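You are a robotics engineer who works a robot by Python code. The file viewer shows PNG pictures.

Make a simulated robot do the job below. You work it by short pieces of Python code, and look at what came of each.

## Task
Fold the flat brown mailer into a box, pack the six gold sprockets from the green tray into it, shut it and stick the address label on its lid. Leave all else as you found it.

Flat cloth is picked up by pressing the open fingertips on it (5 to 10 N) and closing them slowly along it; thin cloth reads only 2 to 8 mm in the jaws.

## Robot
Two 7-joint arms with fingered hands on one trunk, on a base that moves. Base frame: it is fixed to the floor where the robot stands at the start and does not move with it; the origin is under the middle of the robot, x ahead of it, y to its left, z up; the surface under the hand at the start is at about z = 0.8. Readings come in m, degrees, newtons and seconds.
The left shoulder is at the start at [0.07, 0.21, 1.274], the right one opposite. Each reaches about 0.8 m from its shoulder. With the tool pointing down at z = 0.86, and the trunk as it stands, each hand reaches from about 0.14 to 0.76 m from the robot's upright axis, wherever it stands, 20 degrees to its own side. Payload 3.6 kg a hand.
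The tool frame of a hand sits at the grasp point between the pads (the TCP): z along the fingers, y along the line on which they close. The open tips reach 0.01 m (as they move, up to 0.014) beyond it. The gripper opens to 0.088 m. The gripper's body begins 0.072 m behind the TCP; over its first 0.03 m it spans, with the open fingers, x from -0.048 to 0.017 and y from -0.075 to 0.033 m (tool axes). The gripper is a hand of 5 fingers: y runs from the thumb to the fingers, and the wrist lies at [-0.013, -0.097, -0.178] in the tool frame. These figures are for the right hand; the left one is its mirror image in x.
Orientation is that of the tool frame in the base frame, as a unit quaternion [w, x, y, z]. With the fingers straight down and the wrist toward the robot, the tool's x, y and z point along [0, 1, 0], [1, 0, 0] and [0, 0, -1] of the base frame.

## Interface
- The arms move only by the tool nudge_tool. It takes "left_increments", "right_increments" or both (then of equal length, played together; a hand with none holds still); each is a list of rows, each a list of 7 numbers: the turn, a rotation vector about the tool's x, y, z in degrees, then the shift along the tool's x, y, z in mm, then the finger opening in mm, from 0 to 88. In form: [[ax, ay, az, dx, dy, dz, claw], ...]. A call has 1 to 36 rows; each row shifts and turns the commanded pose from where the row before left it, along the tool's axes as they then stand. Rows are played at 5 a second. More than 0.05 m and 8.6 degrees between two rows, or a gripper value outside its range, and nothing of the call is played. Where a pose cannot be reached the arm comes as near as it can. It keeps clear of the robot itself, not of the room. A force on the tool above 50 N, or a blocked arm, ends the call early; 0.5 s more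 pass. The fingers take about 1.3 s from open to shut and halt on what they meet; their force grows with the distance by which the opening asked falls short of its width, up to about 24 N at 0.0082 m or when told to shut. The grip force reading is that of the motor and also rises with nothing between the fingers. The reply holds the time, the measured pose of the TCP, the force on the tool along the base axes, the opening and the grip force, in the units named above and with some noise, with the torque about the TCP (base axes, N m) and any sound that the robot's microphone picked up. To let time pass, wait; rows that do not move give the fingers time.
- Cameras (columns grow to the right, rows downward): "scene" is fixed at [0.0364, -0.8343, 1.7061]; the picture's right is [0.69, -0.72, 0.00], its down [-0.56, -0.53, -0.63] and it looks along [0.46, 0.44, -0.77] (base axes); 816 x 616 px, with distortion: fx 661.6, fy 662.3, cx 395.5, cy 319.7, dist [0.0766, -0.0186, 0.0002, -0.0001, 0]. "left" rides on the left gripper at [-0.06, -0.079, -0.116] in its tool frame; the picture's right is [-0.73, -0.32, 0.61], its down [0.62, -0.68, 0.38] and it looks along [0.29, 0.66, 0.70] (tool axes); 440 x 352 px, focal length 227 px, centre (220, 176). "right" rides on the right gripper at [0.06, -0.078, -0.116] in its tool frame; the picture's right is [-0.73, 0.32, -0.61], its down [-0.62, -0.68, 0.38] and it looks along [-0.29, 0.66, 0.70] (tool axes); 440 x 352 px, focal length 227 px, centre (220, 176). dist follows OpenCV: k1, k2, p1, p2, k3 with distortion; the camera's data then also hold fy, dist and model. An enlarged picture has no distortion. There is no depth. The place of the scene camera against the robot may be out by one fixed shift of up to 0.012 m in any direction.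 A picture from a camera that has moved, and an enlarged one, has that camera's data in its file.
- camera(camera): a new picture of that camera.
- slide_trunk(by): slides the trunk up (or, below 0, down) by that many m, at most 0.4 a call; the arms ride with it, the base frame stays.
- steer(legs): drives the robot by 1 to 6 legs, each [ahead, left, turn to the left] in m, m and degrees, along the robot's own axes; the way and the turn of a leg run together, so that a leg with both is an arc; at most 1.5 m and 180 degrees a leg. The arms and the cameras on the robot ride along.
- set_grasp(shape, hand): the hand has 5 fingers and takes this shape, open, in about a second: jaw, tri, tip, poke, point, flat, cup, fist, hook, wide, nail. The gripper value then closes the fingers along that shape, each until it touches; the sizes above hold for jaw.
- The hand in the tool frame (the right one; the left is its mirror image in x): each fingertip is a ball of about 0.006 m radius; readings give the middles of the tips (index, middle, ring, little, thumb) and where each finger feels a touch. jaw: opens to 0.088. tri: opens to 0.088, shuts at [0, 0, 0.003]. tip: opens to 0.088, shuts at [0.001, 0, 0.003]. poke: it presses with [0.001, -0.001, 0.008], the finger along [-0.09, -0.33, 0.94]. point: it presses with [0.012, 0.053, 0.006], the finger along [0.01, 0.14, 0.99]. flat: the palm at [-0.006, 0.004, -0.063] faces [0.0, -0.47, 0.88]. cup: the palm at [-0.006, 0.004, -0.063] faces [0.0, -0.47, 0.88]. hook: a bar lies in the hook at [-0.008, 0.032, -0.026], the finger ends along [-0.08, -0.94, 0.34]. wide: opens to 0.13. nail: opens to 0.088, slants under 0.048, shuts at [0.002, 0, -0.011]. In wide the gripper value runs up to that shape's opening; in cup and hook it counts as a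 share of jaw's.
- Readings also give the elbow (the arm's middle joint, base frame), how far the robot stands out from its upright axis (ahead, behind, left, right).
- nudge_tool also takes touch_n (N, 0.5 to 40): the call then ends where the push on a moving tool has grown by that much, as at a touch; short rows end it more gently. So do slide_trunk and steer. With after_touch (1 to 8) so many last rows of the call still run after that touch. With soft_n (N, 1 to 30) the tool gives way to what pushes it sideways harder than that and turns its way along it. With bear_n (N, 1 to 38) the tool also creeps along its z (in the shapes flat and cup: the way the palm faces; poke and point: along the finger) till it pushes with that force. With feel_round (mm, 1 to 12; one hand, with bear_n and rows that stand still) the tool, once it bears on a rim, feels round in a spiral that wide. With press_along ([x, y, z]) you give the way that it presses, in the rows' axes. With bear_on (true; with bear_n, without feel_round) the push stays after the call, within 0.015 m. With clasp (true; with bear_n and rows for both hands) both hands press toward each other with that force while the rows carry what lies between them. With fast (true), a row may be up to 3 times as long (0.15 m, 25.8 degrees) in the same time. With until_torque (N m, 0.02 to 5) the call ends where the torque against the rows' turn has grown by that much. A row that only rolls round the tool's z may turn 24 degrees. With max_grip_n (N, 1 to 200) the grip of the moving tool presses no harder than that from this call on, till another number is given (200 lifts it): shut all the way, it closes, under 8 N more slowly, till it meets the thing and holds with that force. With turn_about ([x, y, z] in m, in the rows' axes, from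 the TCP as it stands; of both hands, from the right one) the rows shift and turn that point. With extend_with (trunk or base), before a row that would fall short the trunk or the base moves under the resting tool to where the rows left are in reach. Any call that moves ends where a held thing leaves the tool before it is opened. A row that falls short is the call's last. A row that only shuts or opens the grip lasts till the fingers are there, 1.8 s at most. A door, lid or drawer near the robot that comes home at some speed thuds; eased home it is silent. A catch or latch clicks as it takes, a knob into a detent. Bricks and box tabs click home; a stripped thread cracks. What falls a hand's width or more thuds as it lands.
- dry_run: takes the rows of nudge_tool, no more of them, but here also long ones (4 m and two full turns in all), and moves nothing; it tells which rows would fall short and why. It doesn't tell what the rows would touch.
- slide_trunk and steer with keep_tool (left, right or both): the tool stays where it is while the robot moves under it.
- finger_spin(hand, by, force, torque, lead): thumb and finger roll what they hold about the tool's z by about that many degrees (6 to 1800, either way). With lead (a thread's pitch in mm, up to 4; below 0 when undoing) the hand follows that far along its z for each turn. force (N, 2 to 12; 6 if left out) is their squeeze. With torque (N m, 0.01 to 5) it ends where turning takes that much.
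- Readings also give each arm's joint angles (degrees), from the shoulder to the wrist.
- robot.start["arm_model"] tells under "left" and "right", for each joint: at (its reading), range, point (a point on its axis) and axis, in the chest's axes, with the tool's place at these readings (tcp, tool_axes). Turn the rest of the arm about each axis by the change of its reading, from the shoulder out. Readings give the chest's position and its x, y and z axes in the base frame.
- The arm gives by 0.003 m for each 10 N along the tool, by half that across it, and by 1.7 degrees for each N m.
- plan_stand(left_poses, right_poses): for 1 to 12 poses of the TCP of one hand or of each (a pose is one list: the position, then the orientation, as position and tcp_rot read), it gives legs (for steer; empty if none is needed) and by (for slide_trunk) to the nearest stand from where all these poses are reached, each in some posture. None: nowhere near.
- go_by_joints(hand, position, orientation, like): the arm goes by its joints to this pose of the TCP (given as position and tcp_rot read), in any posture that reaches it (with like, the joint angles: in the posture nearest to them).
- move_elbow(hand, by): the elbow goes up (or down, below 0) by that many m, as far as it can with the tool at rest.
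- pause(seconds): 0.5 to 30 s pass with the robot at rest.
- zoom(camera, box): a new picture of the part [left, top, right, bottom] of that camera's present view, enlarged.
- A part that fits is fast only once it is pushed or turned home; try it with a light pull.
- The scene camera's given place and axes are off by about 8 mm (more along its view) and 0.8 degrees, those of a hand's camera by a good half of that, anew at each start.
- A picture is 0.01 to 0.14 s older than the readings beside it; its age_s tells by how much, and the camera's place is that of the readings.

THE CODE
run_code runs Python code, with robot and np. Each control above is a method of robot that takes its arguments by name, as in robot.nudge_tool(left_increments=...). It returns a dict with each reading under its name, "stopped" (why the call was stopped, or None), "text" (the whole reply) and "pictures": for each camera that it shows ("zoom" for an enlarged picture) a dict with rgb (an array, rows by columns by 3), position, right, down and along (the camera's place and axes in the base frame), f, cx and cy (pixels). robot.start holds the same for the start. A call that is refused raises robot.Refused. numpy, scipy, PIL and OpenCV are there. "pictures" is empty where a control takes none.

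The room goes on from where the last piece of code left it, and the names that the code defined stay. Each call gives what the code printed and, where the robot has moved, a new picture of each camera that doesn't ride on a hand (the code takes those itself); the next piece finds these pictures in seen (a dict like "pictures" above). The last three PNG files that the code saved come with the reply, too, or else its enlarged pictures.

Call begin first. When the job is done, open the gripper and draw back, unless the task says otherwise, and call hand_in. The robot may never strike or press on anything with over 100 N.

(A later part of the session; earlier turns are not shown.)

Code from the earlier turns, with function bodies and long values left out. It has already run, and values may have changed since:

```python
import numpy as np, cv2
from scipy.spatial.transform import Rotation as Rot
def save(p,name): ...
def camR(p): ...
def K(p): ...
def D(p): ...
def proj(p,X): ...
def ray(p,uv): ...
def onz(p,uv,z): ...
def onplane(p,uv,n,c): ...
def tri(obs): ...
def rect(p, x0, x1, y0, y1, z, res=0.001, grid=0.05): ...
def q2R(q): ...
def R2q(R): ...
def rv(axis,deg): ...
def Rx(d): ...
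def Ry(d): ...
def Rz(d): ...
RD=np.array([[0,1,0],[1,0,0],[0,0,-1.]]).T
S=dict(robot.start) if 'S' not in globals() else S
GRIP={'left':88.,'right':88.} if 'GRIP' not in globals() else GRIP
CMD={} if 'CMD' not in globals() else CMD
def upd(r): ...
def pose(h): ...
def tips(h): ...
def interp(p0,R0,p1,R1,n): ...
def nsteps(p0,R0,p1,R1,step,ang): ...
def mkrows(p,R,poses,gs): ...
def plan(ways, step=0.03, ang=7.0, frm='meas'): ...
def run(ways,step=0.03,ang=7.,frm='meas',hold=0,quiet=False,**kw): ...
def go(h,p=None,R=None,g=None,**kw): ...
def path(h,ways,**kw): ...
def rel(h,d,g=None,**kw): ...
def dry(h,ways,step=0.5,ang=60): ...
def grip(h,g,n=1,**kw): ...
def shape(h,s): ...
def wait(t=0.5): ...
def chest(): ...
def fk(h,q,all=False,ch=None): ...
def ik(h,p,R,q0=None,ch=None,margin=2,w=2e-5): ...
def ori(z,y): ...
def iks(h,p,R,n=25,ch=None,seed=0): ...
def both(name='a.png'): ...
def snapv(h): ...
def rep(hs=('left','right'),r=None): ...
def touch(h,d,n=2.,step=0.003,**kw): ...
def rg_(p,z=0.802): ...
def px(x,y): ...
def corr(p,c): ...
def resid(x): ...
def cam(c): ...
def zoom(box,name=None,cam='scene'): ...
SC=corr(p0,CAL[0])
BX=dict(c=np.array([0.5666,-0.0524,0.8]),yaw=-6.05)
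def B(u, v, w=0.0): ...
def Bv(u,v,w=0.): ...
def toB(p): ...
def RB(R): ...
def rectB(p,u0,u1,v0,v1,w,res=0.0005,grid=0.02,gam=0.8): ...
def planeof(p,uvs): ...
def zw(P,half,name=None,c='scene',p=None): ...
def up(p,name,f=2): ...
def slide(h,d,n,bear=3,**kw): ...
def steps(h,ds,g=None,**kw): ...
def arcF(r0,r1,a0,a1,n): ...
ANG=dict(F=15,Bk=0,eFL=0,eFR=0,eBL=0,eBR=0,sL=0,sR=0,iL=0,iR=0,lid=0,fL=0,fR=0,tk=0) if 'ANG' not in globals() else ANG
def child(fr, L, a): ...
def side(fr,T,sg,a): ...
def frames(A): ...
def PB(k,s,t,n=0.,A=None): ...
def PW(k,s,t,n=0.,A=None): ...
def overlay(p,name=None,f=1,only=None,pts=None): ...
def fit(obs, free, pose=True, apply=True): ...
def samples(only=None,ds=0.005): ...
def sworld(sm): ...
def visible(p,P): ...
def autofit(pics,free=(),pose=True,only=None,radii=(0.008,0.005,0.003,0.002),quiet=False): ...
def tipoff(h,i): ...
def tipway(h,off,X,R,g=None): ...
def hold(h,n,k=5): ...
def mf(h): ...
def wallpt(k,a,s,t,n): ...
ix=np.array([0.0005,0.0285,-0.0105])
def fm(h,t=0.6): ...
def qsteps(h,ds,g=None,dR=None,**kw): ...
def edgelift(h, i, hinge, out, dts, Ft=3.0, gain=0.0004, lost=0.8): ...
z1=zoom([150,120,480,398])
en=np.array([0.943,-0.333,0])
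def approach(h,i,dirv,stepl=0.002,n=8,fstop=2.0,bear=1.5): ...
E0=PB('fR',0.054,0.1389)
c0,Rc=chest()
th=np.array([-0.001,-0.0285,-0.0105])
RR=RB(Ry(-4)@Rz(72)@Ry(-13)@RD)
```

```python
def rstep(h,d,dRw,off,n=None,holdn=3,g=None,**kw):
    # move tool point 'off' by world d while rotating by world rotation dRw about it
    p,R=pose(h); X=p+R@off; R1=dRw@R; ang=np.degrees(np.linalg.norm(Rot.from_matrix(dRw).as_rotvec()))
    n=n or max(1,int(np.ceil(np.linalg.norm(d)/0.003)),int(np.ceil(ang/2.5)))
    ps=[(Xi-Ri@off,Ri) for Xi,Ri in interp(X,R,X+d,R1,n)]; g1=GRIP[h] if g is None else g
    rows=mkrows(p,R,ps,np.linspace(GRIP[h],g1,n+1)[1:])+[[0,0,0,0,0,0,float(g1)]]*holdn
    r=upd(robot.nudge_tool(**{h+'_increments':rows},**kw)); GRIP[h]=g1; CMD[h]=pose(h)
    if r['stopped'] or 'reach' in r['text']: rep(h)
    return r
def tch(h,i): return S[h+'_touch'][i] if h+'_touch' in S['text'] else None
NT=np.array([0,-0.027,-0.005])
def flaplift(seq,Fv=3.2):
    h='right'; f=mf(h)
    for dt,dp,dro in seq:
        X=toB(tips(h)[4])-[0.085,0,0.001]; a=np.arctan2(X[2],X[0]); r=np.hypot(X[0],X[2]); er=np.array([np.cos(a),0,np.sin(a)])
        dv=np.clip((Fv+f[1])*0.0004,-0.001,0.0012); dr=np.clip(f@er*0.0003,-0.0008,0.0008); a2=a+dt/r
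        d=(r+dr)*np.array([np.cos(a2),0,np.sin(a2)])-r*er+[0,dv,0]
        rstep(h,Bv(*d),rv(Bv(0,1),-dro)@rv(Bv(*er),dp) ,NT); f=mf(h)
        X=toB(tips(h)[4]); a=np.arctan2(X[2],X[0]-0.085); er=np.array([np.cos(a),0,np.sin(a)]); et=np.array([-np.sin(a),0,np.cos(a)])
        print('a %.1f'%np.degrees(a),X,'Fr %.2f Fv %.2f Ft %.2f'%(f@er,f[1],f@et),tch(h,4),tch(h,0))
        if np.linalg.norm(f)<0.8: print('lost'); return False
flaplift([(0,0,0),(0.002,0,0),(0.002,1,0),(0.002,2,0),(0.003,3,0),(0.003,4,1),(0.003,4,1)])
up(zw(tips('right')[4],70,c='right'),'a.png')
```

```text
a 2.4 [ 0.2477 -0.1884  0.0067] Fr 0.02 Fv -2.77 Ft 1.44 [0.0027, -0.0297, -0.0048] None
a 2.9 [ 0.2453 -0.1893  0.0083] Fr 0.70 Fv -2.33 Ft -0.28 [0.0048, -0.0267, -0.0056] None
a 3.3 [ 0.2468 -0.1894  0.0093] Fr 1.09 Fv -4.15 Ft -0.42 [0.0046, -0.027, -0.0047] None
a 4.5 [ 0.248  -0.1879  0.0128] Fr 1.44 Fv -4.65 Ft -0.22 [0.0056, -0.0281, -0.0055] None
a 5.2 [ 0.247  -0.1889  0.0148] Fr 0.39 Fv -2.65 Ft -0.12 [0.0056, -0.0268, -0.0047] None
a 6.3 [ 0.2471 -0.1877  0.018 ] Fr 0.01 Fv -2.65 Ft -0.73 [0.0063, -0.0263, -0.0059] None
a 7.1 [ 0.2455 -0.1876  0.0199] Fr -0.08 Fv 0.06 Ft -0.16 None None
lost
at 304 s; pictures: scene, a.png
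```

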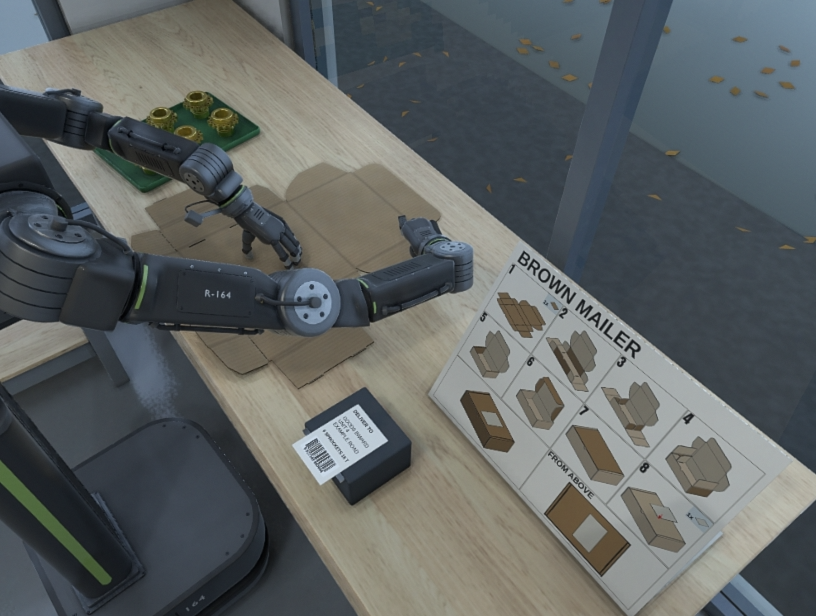

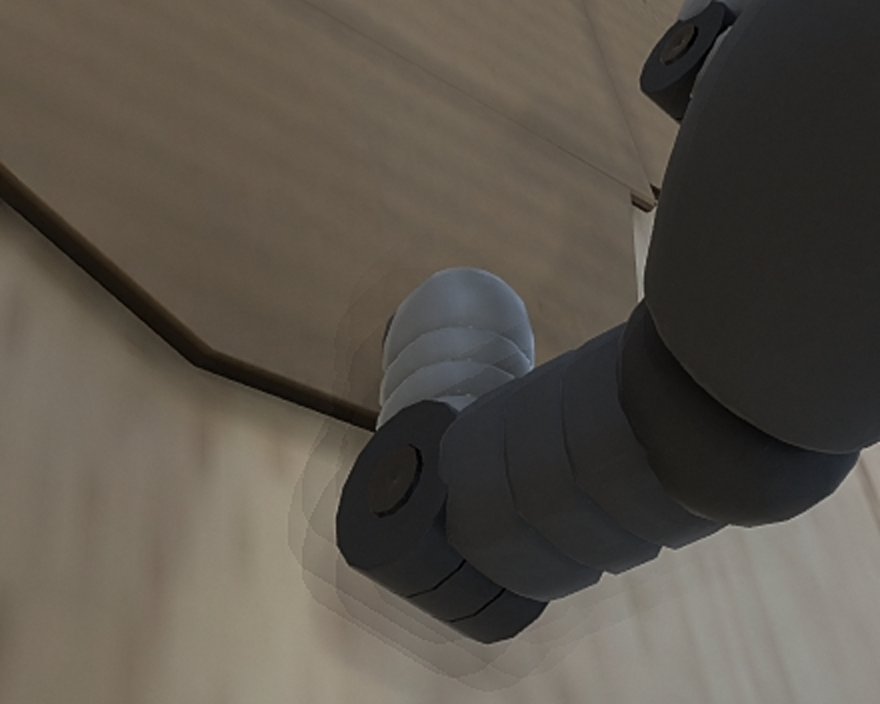

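```python
rel('right',Bv(-0.01,-0.02,0.08),quiet=True)
rel('left',(0,0,0.08),quiet=True)
def Rscoop(roll,gam):  # roll: lid angle followed; z along +v tilted down by gam
    R=ori([0,1,0],[0,0,-1]); return RB(Rx(-gam)@Ry(-roll)@R)
IXJ=np.array([0.005,0.0486,0.002])
c0,Rc=chest()
for dz in (0.0,0.05,0.10):
    ch=(c0+[0,0,dz],Rc); print('dz',dz); q=None
    for a,ro,gm in [(3,0,10),(25,25,12),(50,45,18),(75,60,25),(100,75,32),(130,85,38)]:
        R=Rscoop(ro,gm); X=B(0.085+0.14*np.cos(np.radians(a))+0.008*np.sin(np.radians(a)),-0.155,0.14*np.sin(np.radians(a))+0.003)
        if q is None: 
            o=iks('right',X-R@IXJ,R,10,ch); q=o[0][1] if o else None
            for m,qq,e in o[:4]: print('    ',round(m),np.round(qq),np.round(e,2))
        q,e,an=ik('right',X-R@IXJ,R,q,ch); print(a,np.round(q),round(e,4),round(an,1),np.round(fk('right',q,True,ch)[2][3],2))
    for w in (0.006,0.07):
        R=RB(Rz(-40)@Ry(-13)@RD); q,e,an=ik('left',B(-0.15,-0.11,w)-R@th,R,None,ch); print('L',w,np.round(q),round(e,4),round(an,1))
```

```text
dz 0.0
     20 [ 71.  35. -96.  51. -44.  61. -93.] [ 0.39 -0.4   1.1 ]
     19 [ 70.  36. -93.  51. -47.  62. -92.] [ 0.39 -0.4   1.09]
     16 [ 66.  35. -83.  51. -55.  65. -90.] [ 0.38 -0.4   1.08]
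     15 [ 65.  35. -81.  51. 123. -66.  91.] [ 0.38 -0.4   1.08]
3 [ 71.  35. -96.  51. -44.  61. -93.] 0.0 0.0 [ 0.39 -0.4   1.1 ]
25 [ 74.  52. -96.  83. -56.  38. -96.] 0.0 0.0 [ 0.33 -0.47  1.12]
50 [ 78.  64. -99. 105. -82.  24. -87.] 0.0 0.0 [ 0.28 -0.5   1.15]
75 [  73.   74.  -95.  123. -115.   23.  -72.] 0.0 0.0 [ 0.23 -0.52  1.15]
100 [  63.   83.  -93.  135. -147.   20.  -62.] 0.0 0.0 [ 0.18 -0.52  1.15]
130 [ -33.   79.   -9.  142. -162.   19.  -75.] 0.0001 0.0 [ 0.11 -0.51  1.12]
L 0.006 [ 17.  14. -86. 121. -18. -73.  49.] 0.0 0.0
L 0.07 [  0.   6. -69. 130. -20. -79.  24.] 0.0 0.0
dz 0.05
     22 [  73.   27. -118.   38.  -18.   59. -108.] [ 0.41 -0.37  1.14]
     20 [  68.   28. -102.   38.  -34.   61. -103.] [ 0.4  -0.37  1.12]
     14 [ 60.  28. -78.  38. 122. -67.  82.] [ 0.39 -0.37  1.1 ]
     9 [ 54.  26. -57.  38. -76.  72. -95.] [ 0.38 -0.36  1.08]
3 [  73.   27. -118.   38.  -18.   59. -108.] 0.0 0.0 [ 0.41 -0.37  1.14]
25 [  81.   46. -117.   76.  -29.   29. -118.] 0.0 0.0 [ 0.36 -0.45  1.19]
50 [  93.   55. -129.  100.  -41.    7. -122.] 0.0 0.0 [ 0.32 -0.48  1.23]
75 [ 106.   60. -145.  118.  -24.   -9. -155.] 0.0 0.0 [ 0.29 -0.49  1.26]
100 [ 100.   71. -145.  128.  -37.  -18. -170.] 0.0013 1.5 [ 0.24 -0.52  1.23]
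130 [  87.   76. -145.  131.  -61.  -25. -170.] 0.0025 3.3 [ 0.21 -0.52  1.21]
L 0.006 [ 13.  15. -84. 112. -22. -63.  51.] 0.0 0.0
L 0.07 [ 19.  14. -86. 123. -17. -76.  49.] 0.0 0.0
dz 0.1
3 [ 57.  15. -61.  11. 110. -71.  68.] 0.0025 1.3 [ 0.41 -0.3   1.13]
25 [ 43.  40. -59.  67. 102. -48.  77.] 0.0 0.0 [ 0.31 -0.42  1.11]
50 [ 36.  53. -59.  94.  87. -33.  81.] 0.0 0.0 [ 0.26 -0.46  1.13]
75 [ 25.  62. -54. 112.  63. -25.  89.] 0.0 0.0 [ 0.21 -0.49  1.15]
100 [  5.  67. -43. 122.  39. -18.  92.] 0.0 0.0 [ 0.15 -0.5   1.15]
130 [-21.  64. -29. 125.  21. -12.  87.] 0.0 0.0 [ 0.1  -0.48  1.14]
L 0.006 [  9.  15. -83. 102. -27. -54.  54.] 0.0 0.0
L 0.07 [ 14.  15. -85. 115. -21. -66.  51.] 0.0 0.0
at 309 s; pictures: scene
```

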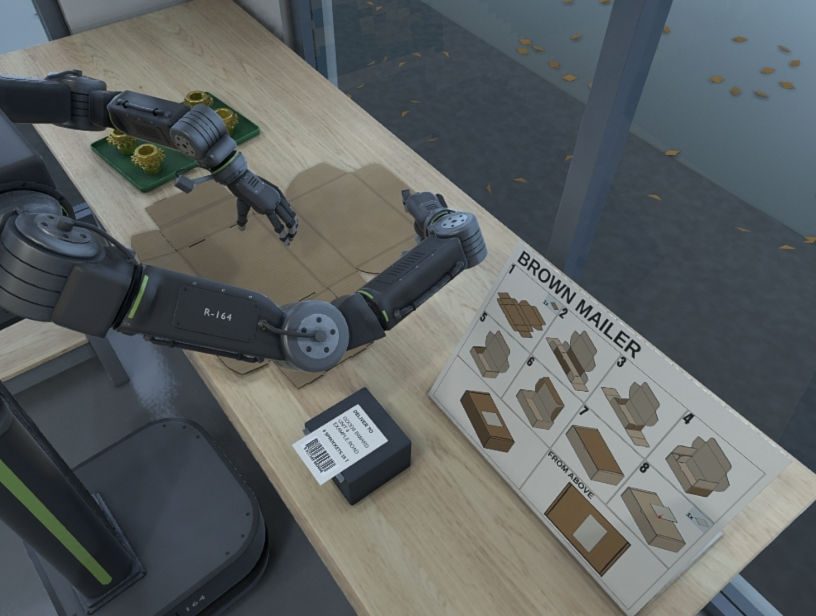

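```python
upd(robot.slide_trunk(by=0.05)); print(S['chest position'])
go('left',B(-0.06,0.06,0.12),RB(Rz(-50)@RD),quiet=True)
go('right',B(0.17,-0.22,0.16),RB(Rz(20)@RD),quiet=True); shape('right','jaw')
w=[(B(0.15,-0.21,0.17),Rscoop(80,55)),(B(0.15,-0.21,0.17),Rscoop(45,25)),(B(0.19,-0.215,0.14),Rscoop(0,12))]
dry('right',w,0.1,25)
path('right',w,hold=1); print(toB(tips('right')))
```

```text
[0.1129, -0.0038, 1.2336]
every row is in reach
right fingertips at the last pose, as now bent (base frame): [[0.656, -0.301, 0.892], [0.642, -0.297, 0.896], [0.628, -0.295, 0.899], [0.612, -0.307, 0.902], [0.655, -0.28, 0.989]]
R p [ 0.653  -0.2935  0.9395] F [0.7, 0.7, -0.3] op 0.088 gf 0.1 J [ 51  44 -50  65 102 -79  98]
[[ 0.1948 -0.2248  0.0906]
 [ 0.181  -0.2228  0.0905]
 [ 0.1666 -0.2268  0.09  ]
 [ 0.1542 -0.2417  0.0968]
 [ 0.1901 -0.2045  0.1884]]
at 320 s; pictures: scene
```

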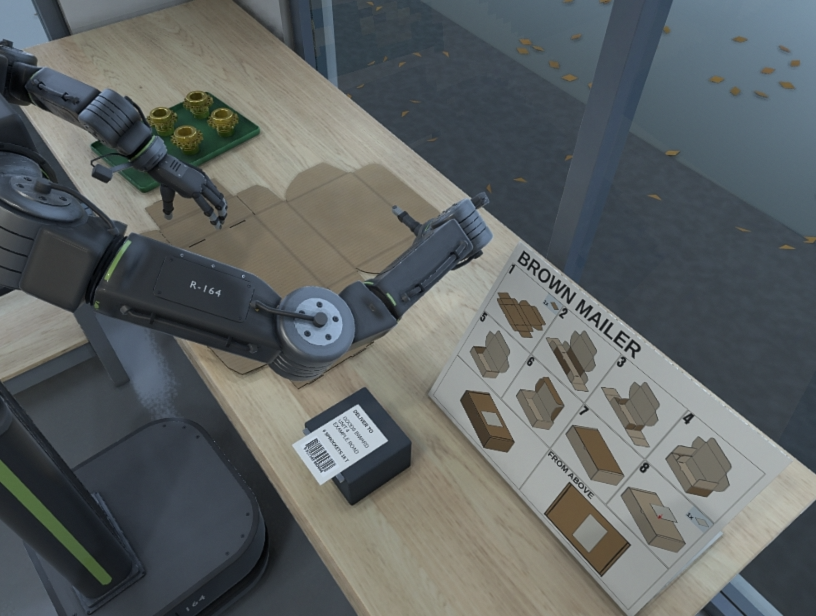

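```python
nb=np.array([0.177,0.984,0]); print('board top-left',onplane(SC,(517,240),nb,nb@[0.516,-0.486,0.8]))
print('wrist,elbow',fk('right',S['right_joint angles'],True)[2][5],S['right_elbow'])
RS=Rscoop(0,12)
path('right',[tipway('right',IXJ,B(0.226,-0.203,0.03),RS)],hold=1,step=0.015)
touch('right',(0,0,-0.03),1.5,step=0.0015); print(toB(tips('right'))); 
rel('right',(0,0,0.003),quiet=True)
print('wrist,elbow',fk('right',S['right_joint angles'],True)[2][5],S['right_elbow'])
shape('left','nail')
RL=RB(Rz(-35)@Ry(-13)@RD); thL=th*[-1,1,1]
w=[(B(-0.12,-0.03,0.10),RL,46),tipway('left',thL,B(-0.178,-0.085,0.04),RL,46)]
dry('left',w,0.1,25); path('left',w,hold=1)
pl,pr=both()
```

```text
board top-left [[ 0.6589 -0.5117  1.0696]]
wrist,elbow [ 0.616  -0.4392  1.0729] [0.3211, -0.4375, 1.1023]
R p [ 0.6852 -0.2769  0.8777] F [0.2, 0.0, -0.7] op 0.088 gf 0.0 J [ 57  32 -62  41 107 -74  85]
R p [ 0.6877 -0.2757  0.858 ] F [0.6, 0.2, 2.3] op 0.0877 gf 0.0 J [ 56  29 -61  34 107 -74  81]
   stop: stopped in row 16 (right hand): the force on the tool changed by as much as was asked; the commanded pose now lies on the row's line, as far along as the tool got | right_touch: [-, [-0.009, 0.0599, -0.0086], -, -, -] ; stopped in row 16 (right hand): the force on the tool changed by as much as was asked; the commanded pose now lies on the row's line, as far along as the tool got
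    right off target by [0.0025 0.0012 0.0103] 0.2 deg
[[ 0.2263 -0.2021  0.0091]
 [ 0.2125 -0.2     0.009 ]
 [ 0.1981 -0.2039  0.0086]
 [ 0.1856 -0.218   0.0151]
 [ 0.2218 -0.1815  0.1069]]
wrist,elbow [ 0.6497 -0.4224  0.9941] [0.377, -0.3775, 1.0946]
every row is in reach
left fingertips at the last pose, as now bent (base frame): [[0.366, -0.164, 0.846], [0.327, -0.118, 0.87], [0.333, -0.104, 0.878], [0.338, -0.096, 0.881], [0.295, -0.096, 0.825]]
L p [ 0.3311 -0.1307  0.8384] F [-0.2, -1.0, 0.3] op 0.0453 gf 0.1 J [ -1  17 -76 123 -30 -68  43]
    left off target by [ 0.0008 -0.0011  0.0022] 0.3 deg
at 330 s; pictures: scene, a.png
```

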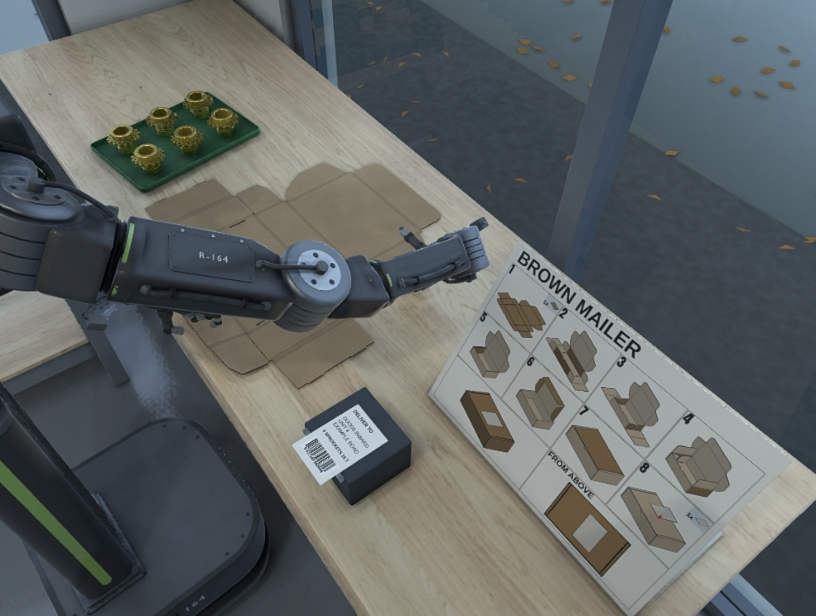

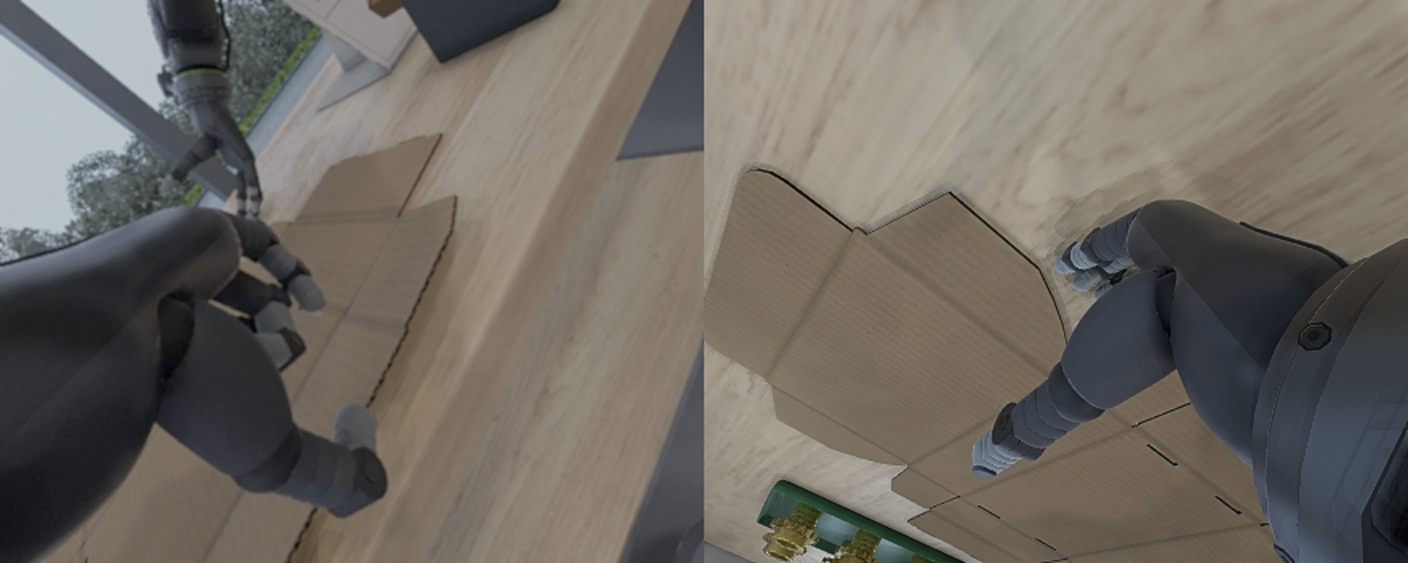

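```python
ANG['Bk']=0; ANG['fR']=2
z1=zoom([130,120,480,398]); autofit([z1,pl,pr],['F','fR'])
thL=tipoff('left',4); print(thL)
path('left',[tipway('left',thL,B(-0.171,-0.09,0.014),RL)],hold=1,step=0.01,quiet=True)
touch('left',(0,0,-0.012),1.5,step=0.0015,quiet=True); print(toB(tips('left'))[[0,4]])
X=toB(tips('left')[4])
path('left',[tipway('left',thL,B(-0.147,-0.10,X[2]+0.0003),RL)],hold=2,step=0.003,frm='meas'); print(toB(tips('left'))[[0,4]])
path('left',[tipway('left',thL,B(-0.146,-0.10,0.03),RL),tipway('left',thL,B(-0.142,-0.10,0.07),RL)],hold=2,step=0.006); print(toB(tips('left'))[[0,4]])
pl,pr=both(); up(zw(tips('right')[0],90,c='right'),'b.png')
```

```text
fit n 771 med 0.72 moved [0.2 2.3] 0.26 c [ 0.4986 -0.0489  0.8   ] yaw -8.50 {'F': 13.8, 'fR': -3.9}
[-0.0007 -0.0293 -0.011 ]
[[-0.126  -0.1229  0.0202]
 [-0.1716 -0.0897  0.0068]]
L p [ 0.3624 -0.1456  0.8028] F [-0.9, 1.0, 2.1] op 0.0457 gf 0.1 J [  2  14 -74 113 -28 -61  44]
   stop: None | left_mean force: [-1.0, 0.55, 1.7] ; left_touch: [-, -, -, -, [0.0024, -0.0333, -0.0051]] ; right_mean force: [0.15, 0.28, 0.28]
[[-0.1006 -0.131   0.02  ]
 [-0.1459 -0.0978  0.0065]]
L p [ 0.3641 -0.1488  0.8652] F [0.2, 0.5, 0.1] op 0.0449 gf 0.1 J [  4  12 -73 123 -24 -72  38]
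   stop: None | left_mean force: [-0.28, 0.13, -0.19] ; left_touch: [-, -, -, -, [0.0012, -0.0265, -0.0158]] ; right_mean force: [0.4, 0.3, -0.37]
    left off target by [-0.0021 -0.001  -0.0007] 0.3 deg
[[-0.0985 -0.1339  0.0825]
 [-0.1453 -0.1019  0.0693]]
at 338 s; pictures: scene, a.png, b.png
```

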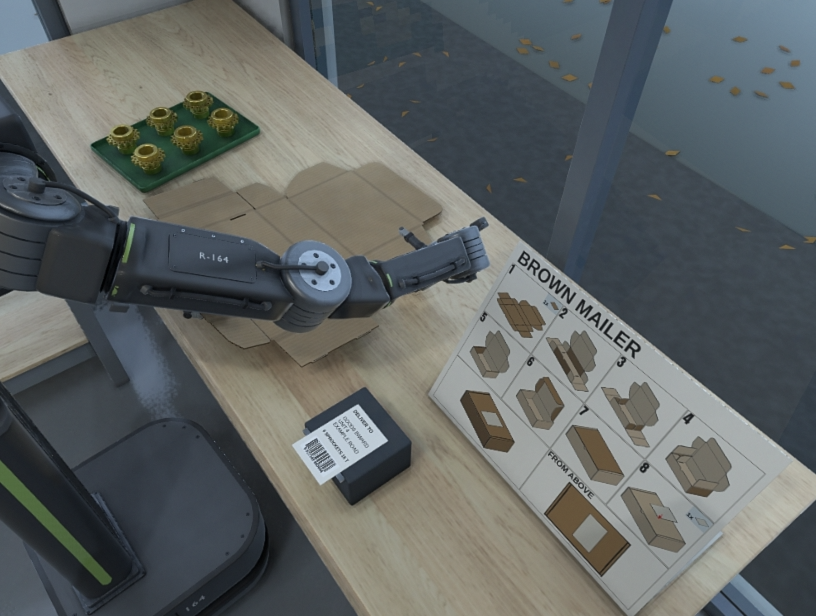

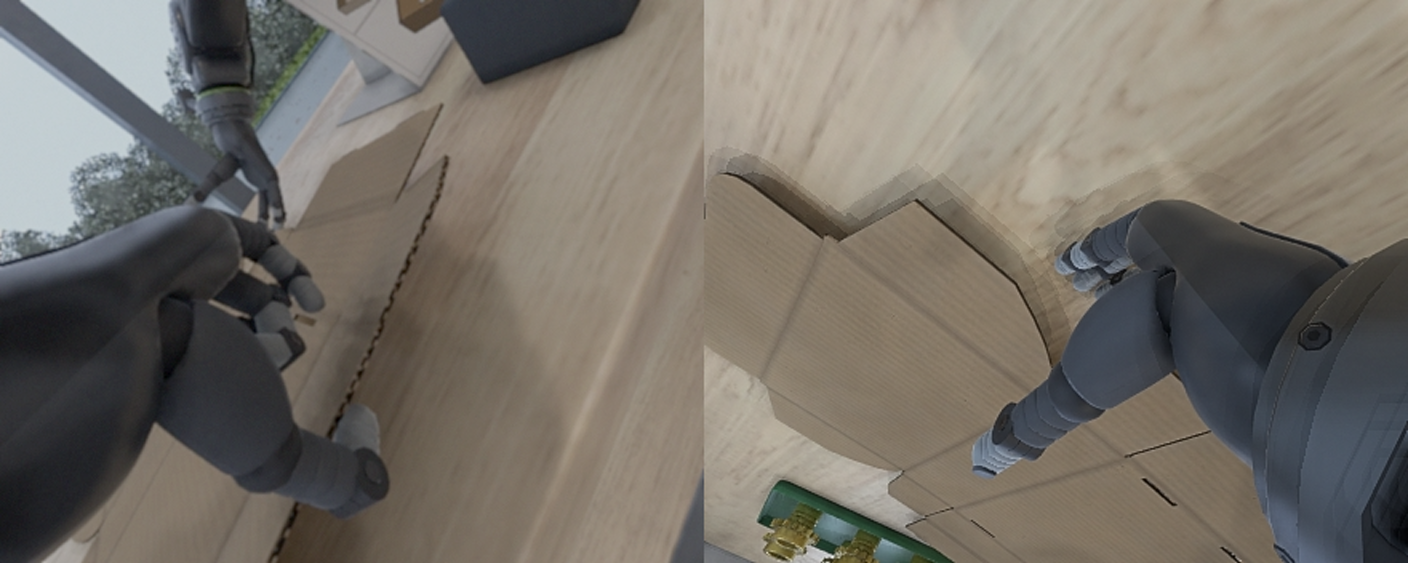

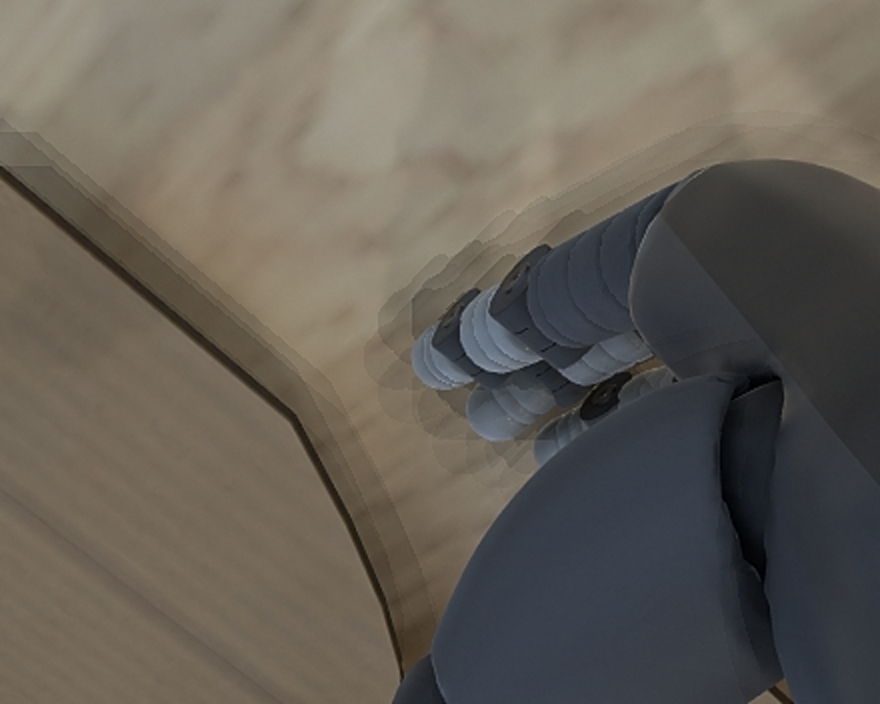

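```python
X=toB(tips('left')[4])
path('left',[tipway('left',thL,B(X[0]+0.0065,X[1],X[2]+0.022),RL)],hold=2,step=0.005); print(toB(tips('left'))[[0,4]])
zr=zw(tips('right')[0],110,c='right'); up(zr,'a.png')
zl=zw(tips('right')[0],40,c='left'); up(zl,'b.png')
zs=zw(B(0.29,-0.15,0.02),70,'c.png')
```

```text
L p [ 0.3694 -0.1499  0.8874] F [-0.6, -0.2, -0.4] op 0.0453 gf 0.0 J [  5  11 -72 126 -21 -76  36]
   stop: None | left_mean force: [-0.41, 0.03, -0.65] ; left_touch: [-, -, -, -, [0.0025, -0.0262, -0.0155]] ; right_mean force: [0.17, 0.06, -0.01]
[[-0.0931 -0.1343  0.1046]
 [-0.1377 -0.1007  0.0915]]
at 340 s; pictures: scene, a.png, b.png, c.png
```

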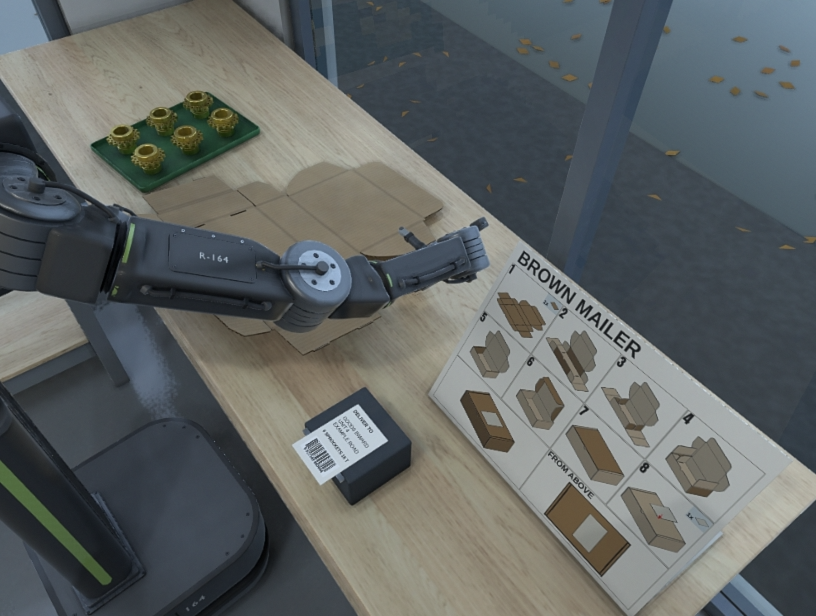

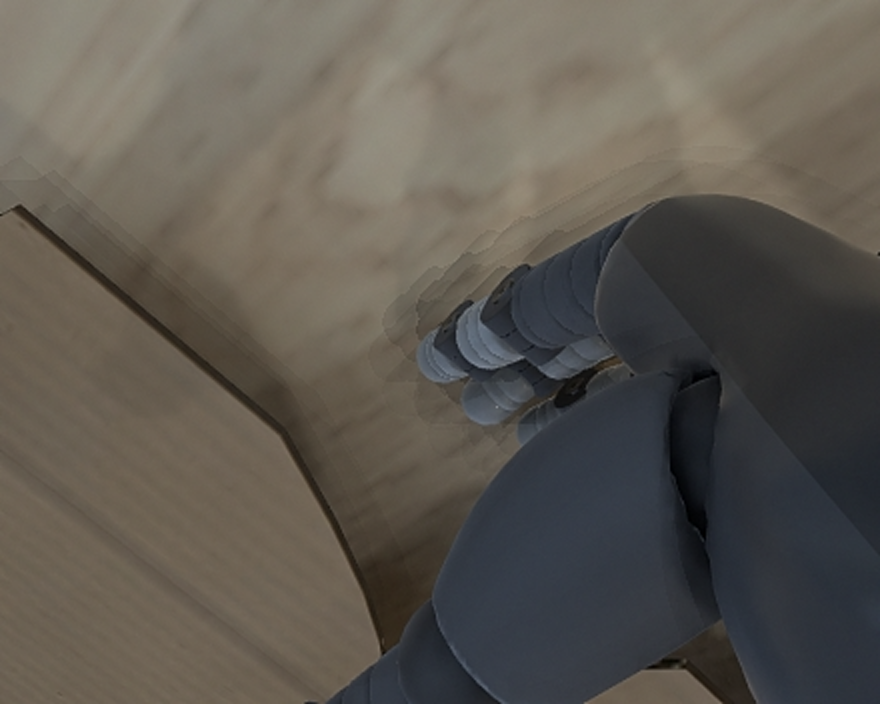

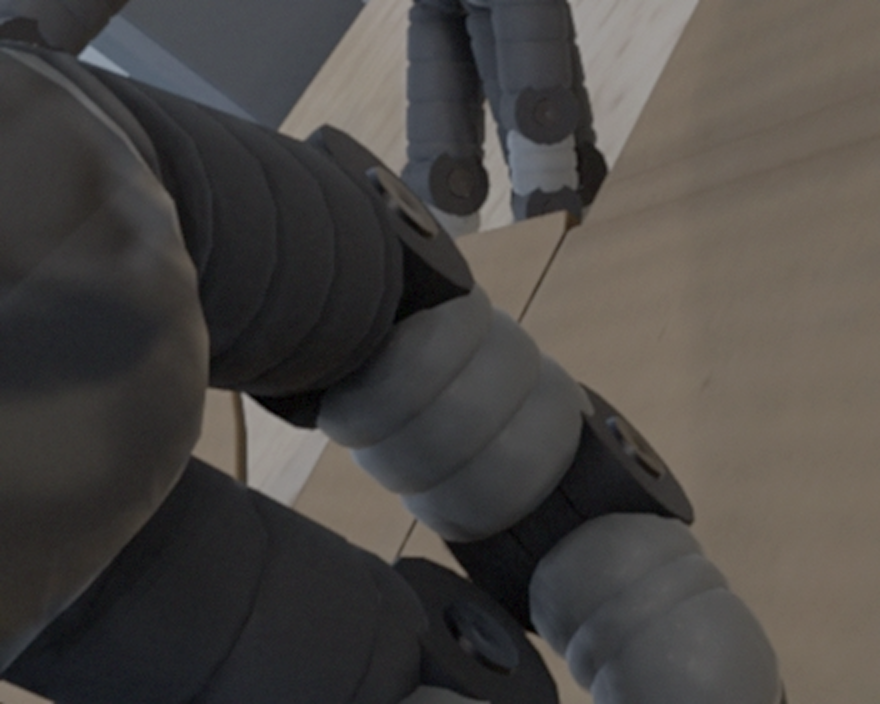

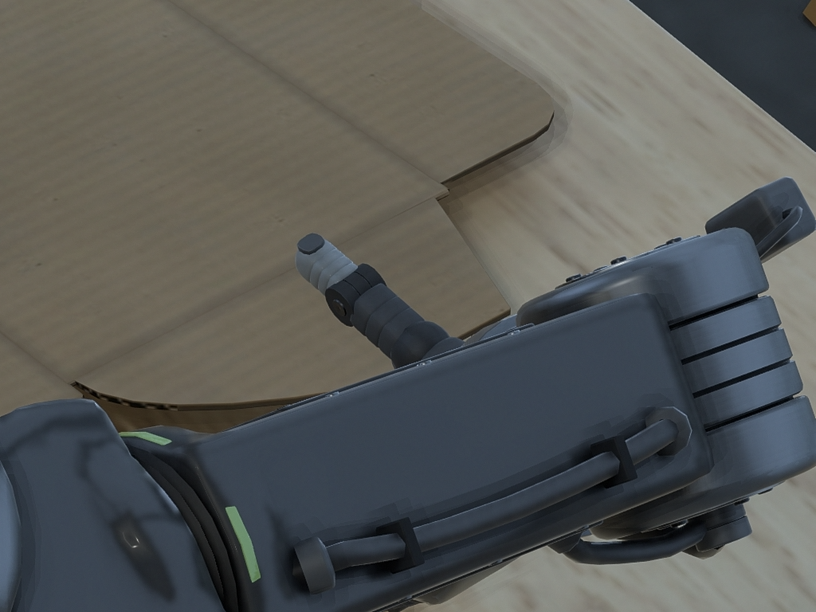

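```python
X,e=tri([(zr,(20/2,206/2)),(zs,(508,308))]); print(toB(X),e)
for w in (0.015,0.02,0.025,0.03,0.035): print(w,toB(onz(zr,(282/2,432/2),0.8+w)),toB(onz(zr,(20/2,206/2),0.8+w)))
print(toB(tips('right')))
```

```text
[ 0.3036 -0.1863  0.0369] [array([-2.5,  2. ]), array([1.1, 3.2])]
0.015 [[ 0.2347 -0.165   0.015 ]] [[ 0.3079 -0.1687  0.015 ]]
0.02 [[ 0.236  -0.1695  0.02  ]] [[ 0.3068 -0.173   0.02  ]]
0.025 [[ 0.2373 -0.1739  0.025 ]] [[ 0.3057 -0.1774  0.025 ]]
0.03 [[ 0.2386 -0.1784  0.03  ]] [[ 0.3047 -0.1817  0.03  ]]
0.035 [[ 0.2399 -0.1829  0.035 ]] [[ 0.3036 -0.186   0.035 ]]
[[ 0.2234 -0.2064  0.0101]
 [ 0.2094 -0.2053  0.0095]
 [ 0.1952 -0.208   0.0096]
 [ 0.1827 -0.222   0.0161]
 [ 0.2192 -0.186   0.1079]]
at 340 s; pictures: none, as the robot has not moved
```

```python
path('right',[tipway('right',IXJ,B(0.232,-0.19,0.015),RS),tipway('right',IXJ,B(0.235,-0.150,0.015),RS),tipway('right',IXJ,B(0.235,-0.148,0.02),RS)],hold=2,step=0.006); print(toB(tips('right')))
up(zw(tips('right')[0],110,c='right'),'a.png')
X=toB(tips('left')[4])
path('left',[tipway('left',thL,B(-0.142,-0.10,0.06),RL),tipway('left',thL,B(-0.144,-0.10,0.009),RL),tipway('left',thL,B(-0.176,-0.09,0.009),RL),tipway('left',thL,B(-0.18,-0.08,0.05),RL)],hold=1,step=0.007)
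go('left',B(-0.05,0.03,0.12),RB(Rz(-45)@RD),hold=1)
pl,pr=both('b.png')
```

```text
R p [ 0.7049 -0.2219  0.8687] F [0.3, -0.3, 0.2] op 0.0881 gf 0.1 J [ 57  25 -62  39 104 -71  88]
   stop: None | left_mean force: [-0.7, -0.32, -0.18] ; left_touch: [-, -, -, -, [0.0025, -0.0268, -0.0169]] ; right_mean force: [-0.27, -0.14, 0.27]
[[ 0.2341 -0.1496  0.0198]
 [ 0.2201 -0.1485  0.0192]
 [ 0.2059 -0.1512  0.0193]
 [ 0.1934 -0.1652  0.0258]
 [ 0.2299 -0.1292  0.1176]]
L p [ 0.332  -0.1232  0.8455] F [-0.1, 0.1, 0.4] op 0.045 gf 0.1 J [ -2  18 -76 125 -30 -69  41]
   stop: None | right_touch: [[0.0074, 0.034, -0.012], -, -, -, -]
L p [ 0.455  -0.0102  0.9199] F [0.7, 0.4, 0.4] op 0.045 gf 0.1 J [ 27  38 -59 138  28 -79  29]
   stop: None | right_touch: [[0.0057, 0.0345, -0.0094], -, -, -, -]
    left off target by [ 0.0014  0.0017 -0.0001] 0.3 deg
at 351 s; pictures: scene, a.png, b.png
```

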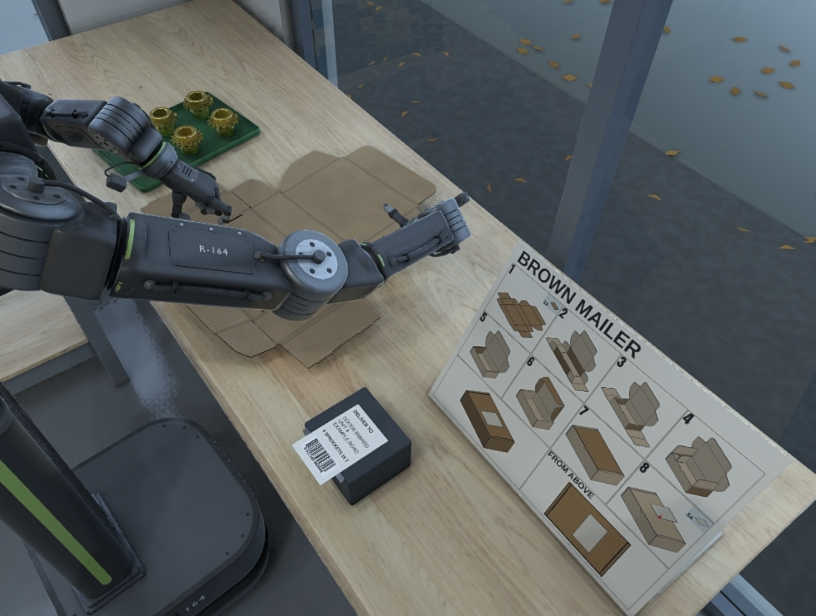

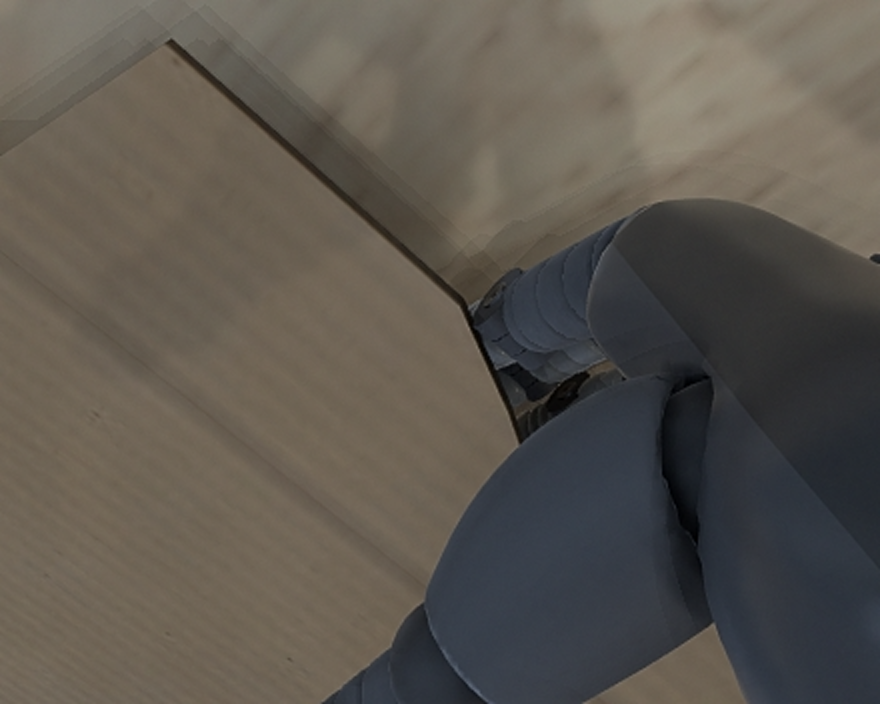

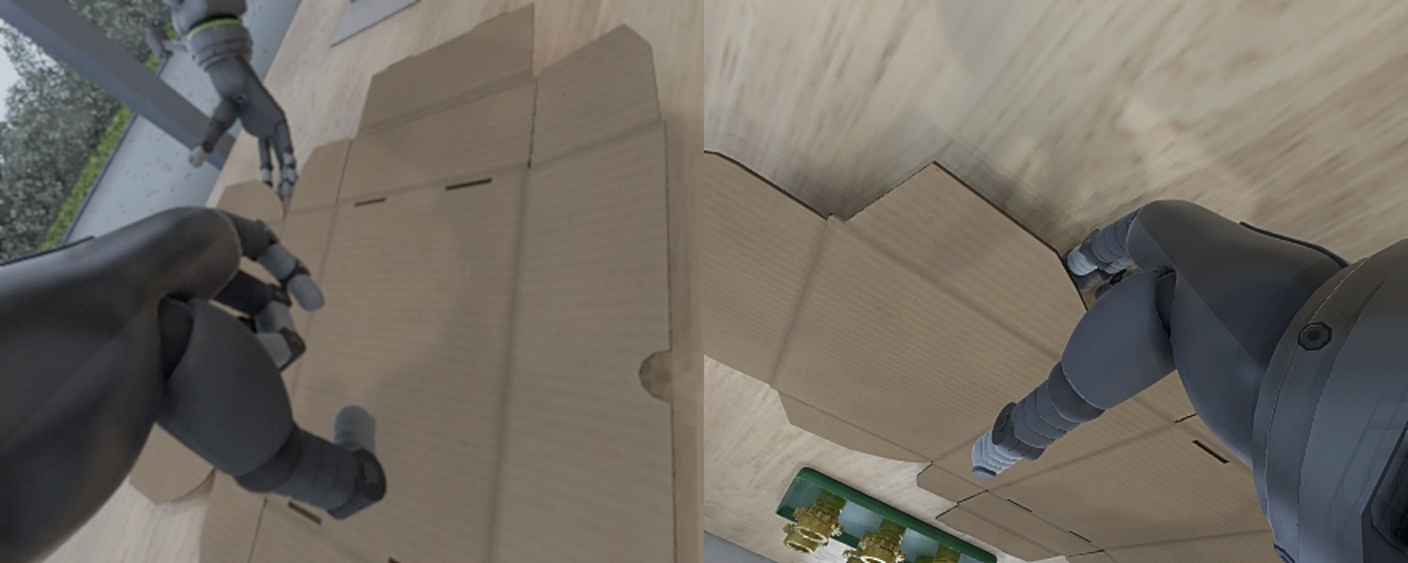

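```python
shape('left','jaw')
go('left',B(0.04,-0.005,0.06),RB(Rz(-65)@RD),80,quiet=True); touch('left',(0,0,-0.06),5,step=0.003); hold('left',18,8)
z1=zoom([130,120,480,398]); pl,pr=both('b.png'); ANG.update(Bk=7,lid=3,fR=3,F=13); BX['c']=B(0.005,0.005)
autofit([z1,pl,pr],['F','Bk','lid','fR'],radii=(0.015,0.01,0.006,0.003,0.002)); overlay(z1,'a.png',1.5); print(toB(tips('right')))
```

```text
L p [ 0.5372 -0.0612  0.812 ] F [0.1, 0.8, 1.5] op 0.0791 gf 0.0 J [ 37  29 -68 100  47 -52  -5]
   stop: stopped in row 19 (left hand): the force on the tool changed by as much as was asked; the commanded pose now lies on the row's line, as far along as the tool got | left_touch: [-, [0.0062, 0.0479, 0.01], -, -, -] ; right_touch: [[0.0047, 0.0375, -0.0023], -, -, -, -] ; stopped in row 19 (left hand): the force on the tool changed by as much as was asked; the commanded pose now lies on the row's line, as far along as the tool got
    left off target by [-0.0001 -0.0005  0.0105] 0.4 deg
L p [ 0.5379 -0.0625  0.812 ] F [-0.7, 2.3, 18.4] op 0.0796 gf 0.0 J [ 36  29 -68 100  47 -50  -6]
   stop: None | left_mean force: [-0.05, 1.7, 14.5] ; left_touch: [-, [0.0068, 0.0473, 0.0101], -, -, [-0.0005, -0.0466, 0.0071]] ; right_mean force: [0.39, -0.41, -1.41] ; right_touch: [[0.0058, 0.0392, -0.0022], -, -, -, -]
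fit n 603 med 0.78 moved [4.4 6.4] 4.32 c [ 0.5095 -0.0391  0.8   ] yaw -4.18 {'F': 16.1, 'Bk': 10.7, 'lid': -0.4, 'fR': -18.0}
[[ 0.213  -0.1719  0.0254]
 [ 0.1984 -0.1736  0.0185]
 [ 0.184  -0.1753  0.0185]
 [ 0.1705 -0.1884  0.0251]
 [ 0.2094 -0.1551  0.1169]]
at 359 s; pictures: scene, b.png, a.png
```

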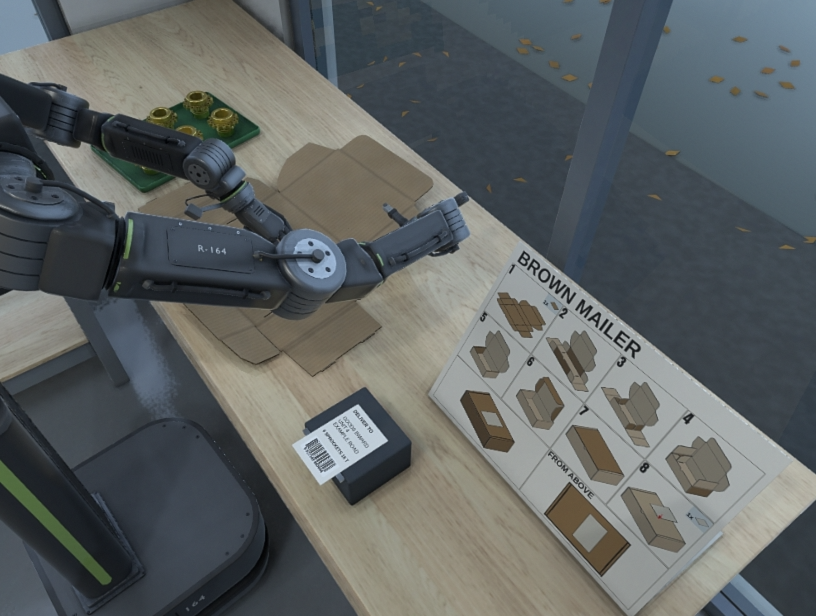

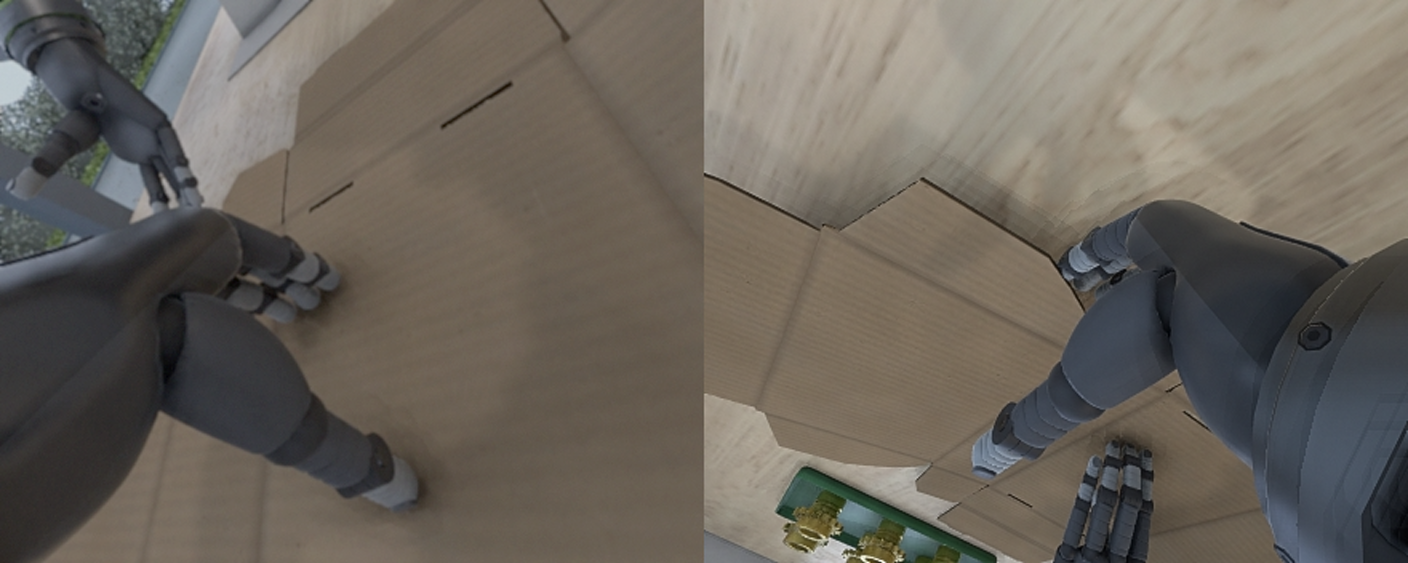

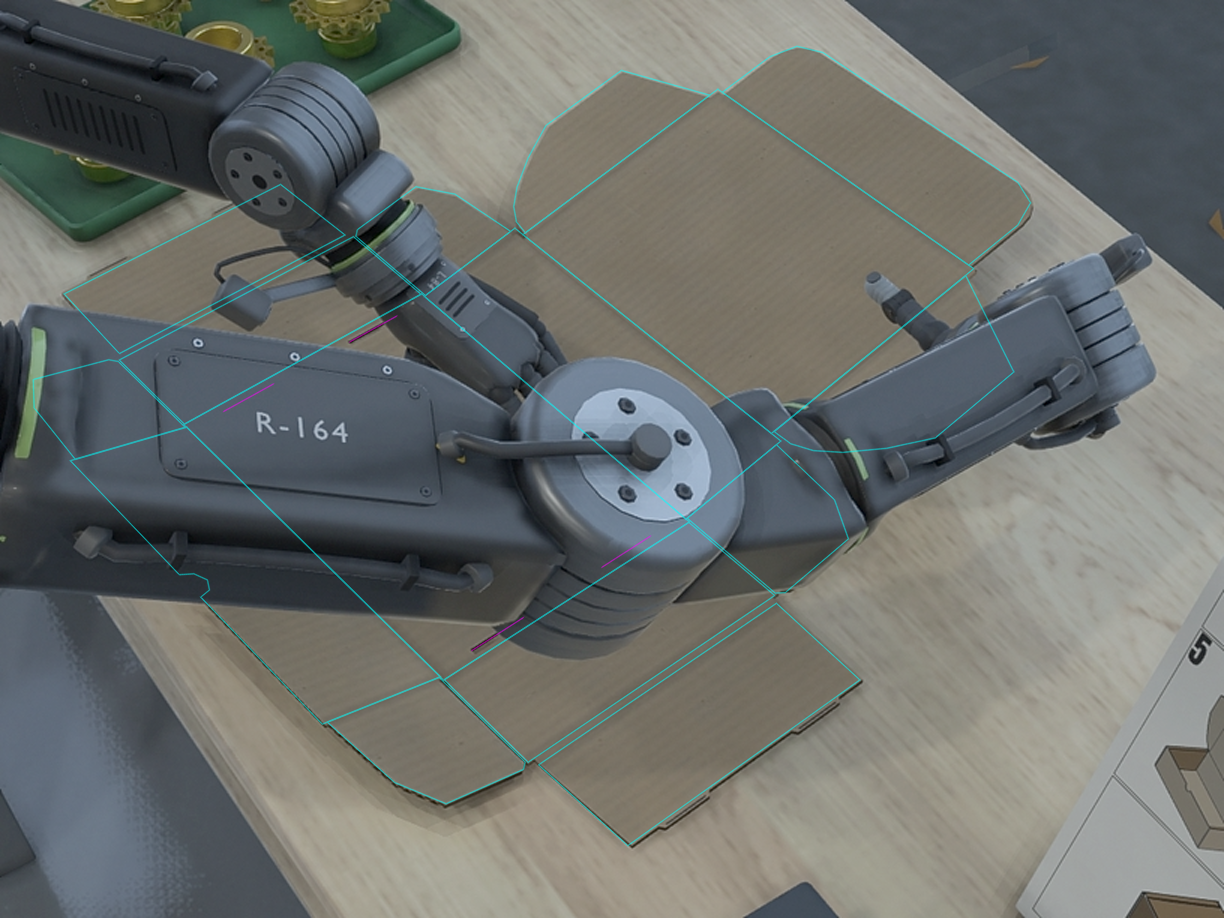

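```python
ANG['fR']=5
print(S['right_fingertips'])
for i in range(4):
    rstep('right',Bv(0.001,0.007,-0.0012),np.eye(3),IXJ); print(toB(tips('right'))[:3].round(4).tolist(),mf('right'),S['right_touch'] if 'right_touch' in S['text'] else None)
up(zw(tips('right')[0],110,c='right'),'a.png')
```

```text
[[0.005, 0.0427, 0.0041], [-0.0094, 0.0501, 0.0027], [-0.0236, 0.0506, -0.0001], [-0.036, 0.0472, -0.0153], [0.0002, -0.0502, 0.0008]]
[[0.2119, -0.1679, 0.0253], [0.1973, -0.1697, 0.0184], [0.1829, -0.1713, 0.0185]] [ 0.0726 -3.0528 -1.27  ] [[0.0058, 0.0367, -0.0082], None, None, None, None]
[[0.2141, -0.1584, 0.0258], [0.1997, -0.1605, 0.0169], [0.1853, -0.1622, 0.017]] [ 0.1083 -2.1679 -2.03  ] [[0.0049, 0.0335, -0.016], None, None, None, None]
[[0.2131, -0.1508, 0.0221], [0.1993, -0.1527, 0.0146], [0.185, -0.1544, 0.0147]] [ 0.3187 -1.4807 -1.48  ] [[0.0049, 0.0336, -0.024], None, None, None, None]
[[0.2165, -0.1438, 0.0219], [0.2018, -0.1458, 0.014], [0.1874, -0.1475, 0.0141]] [-0.1002 -2.3335 -1.6   ] [[0.006, 0.0303, -0.0317], None, None, None, None]
at 366 s; pictures: scene, a.png
```

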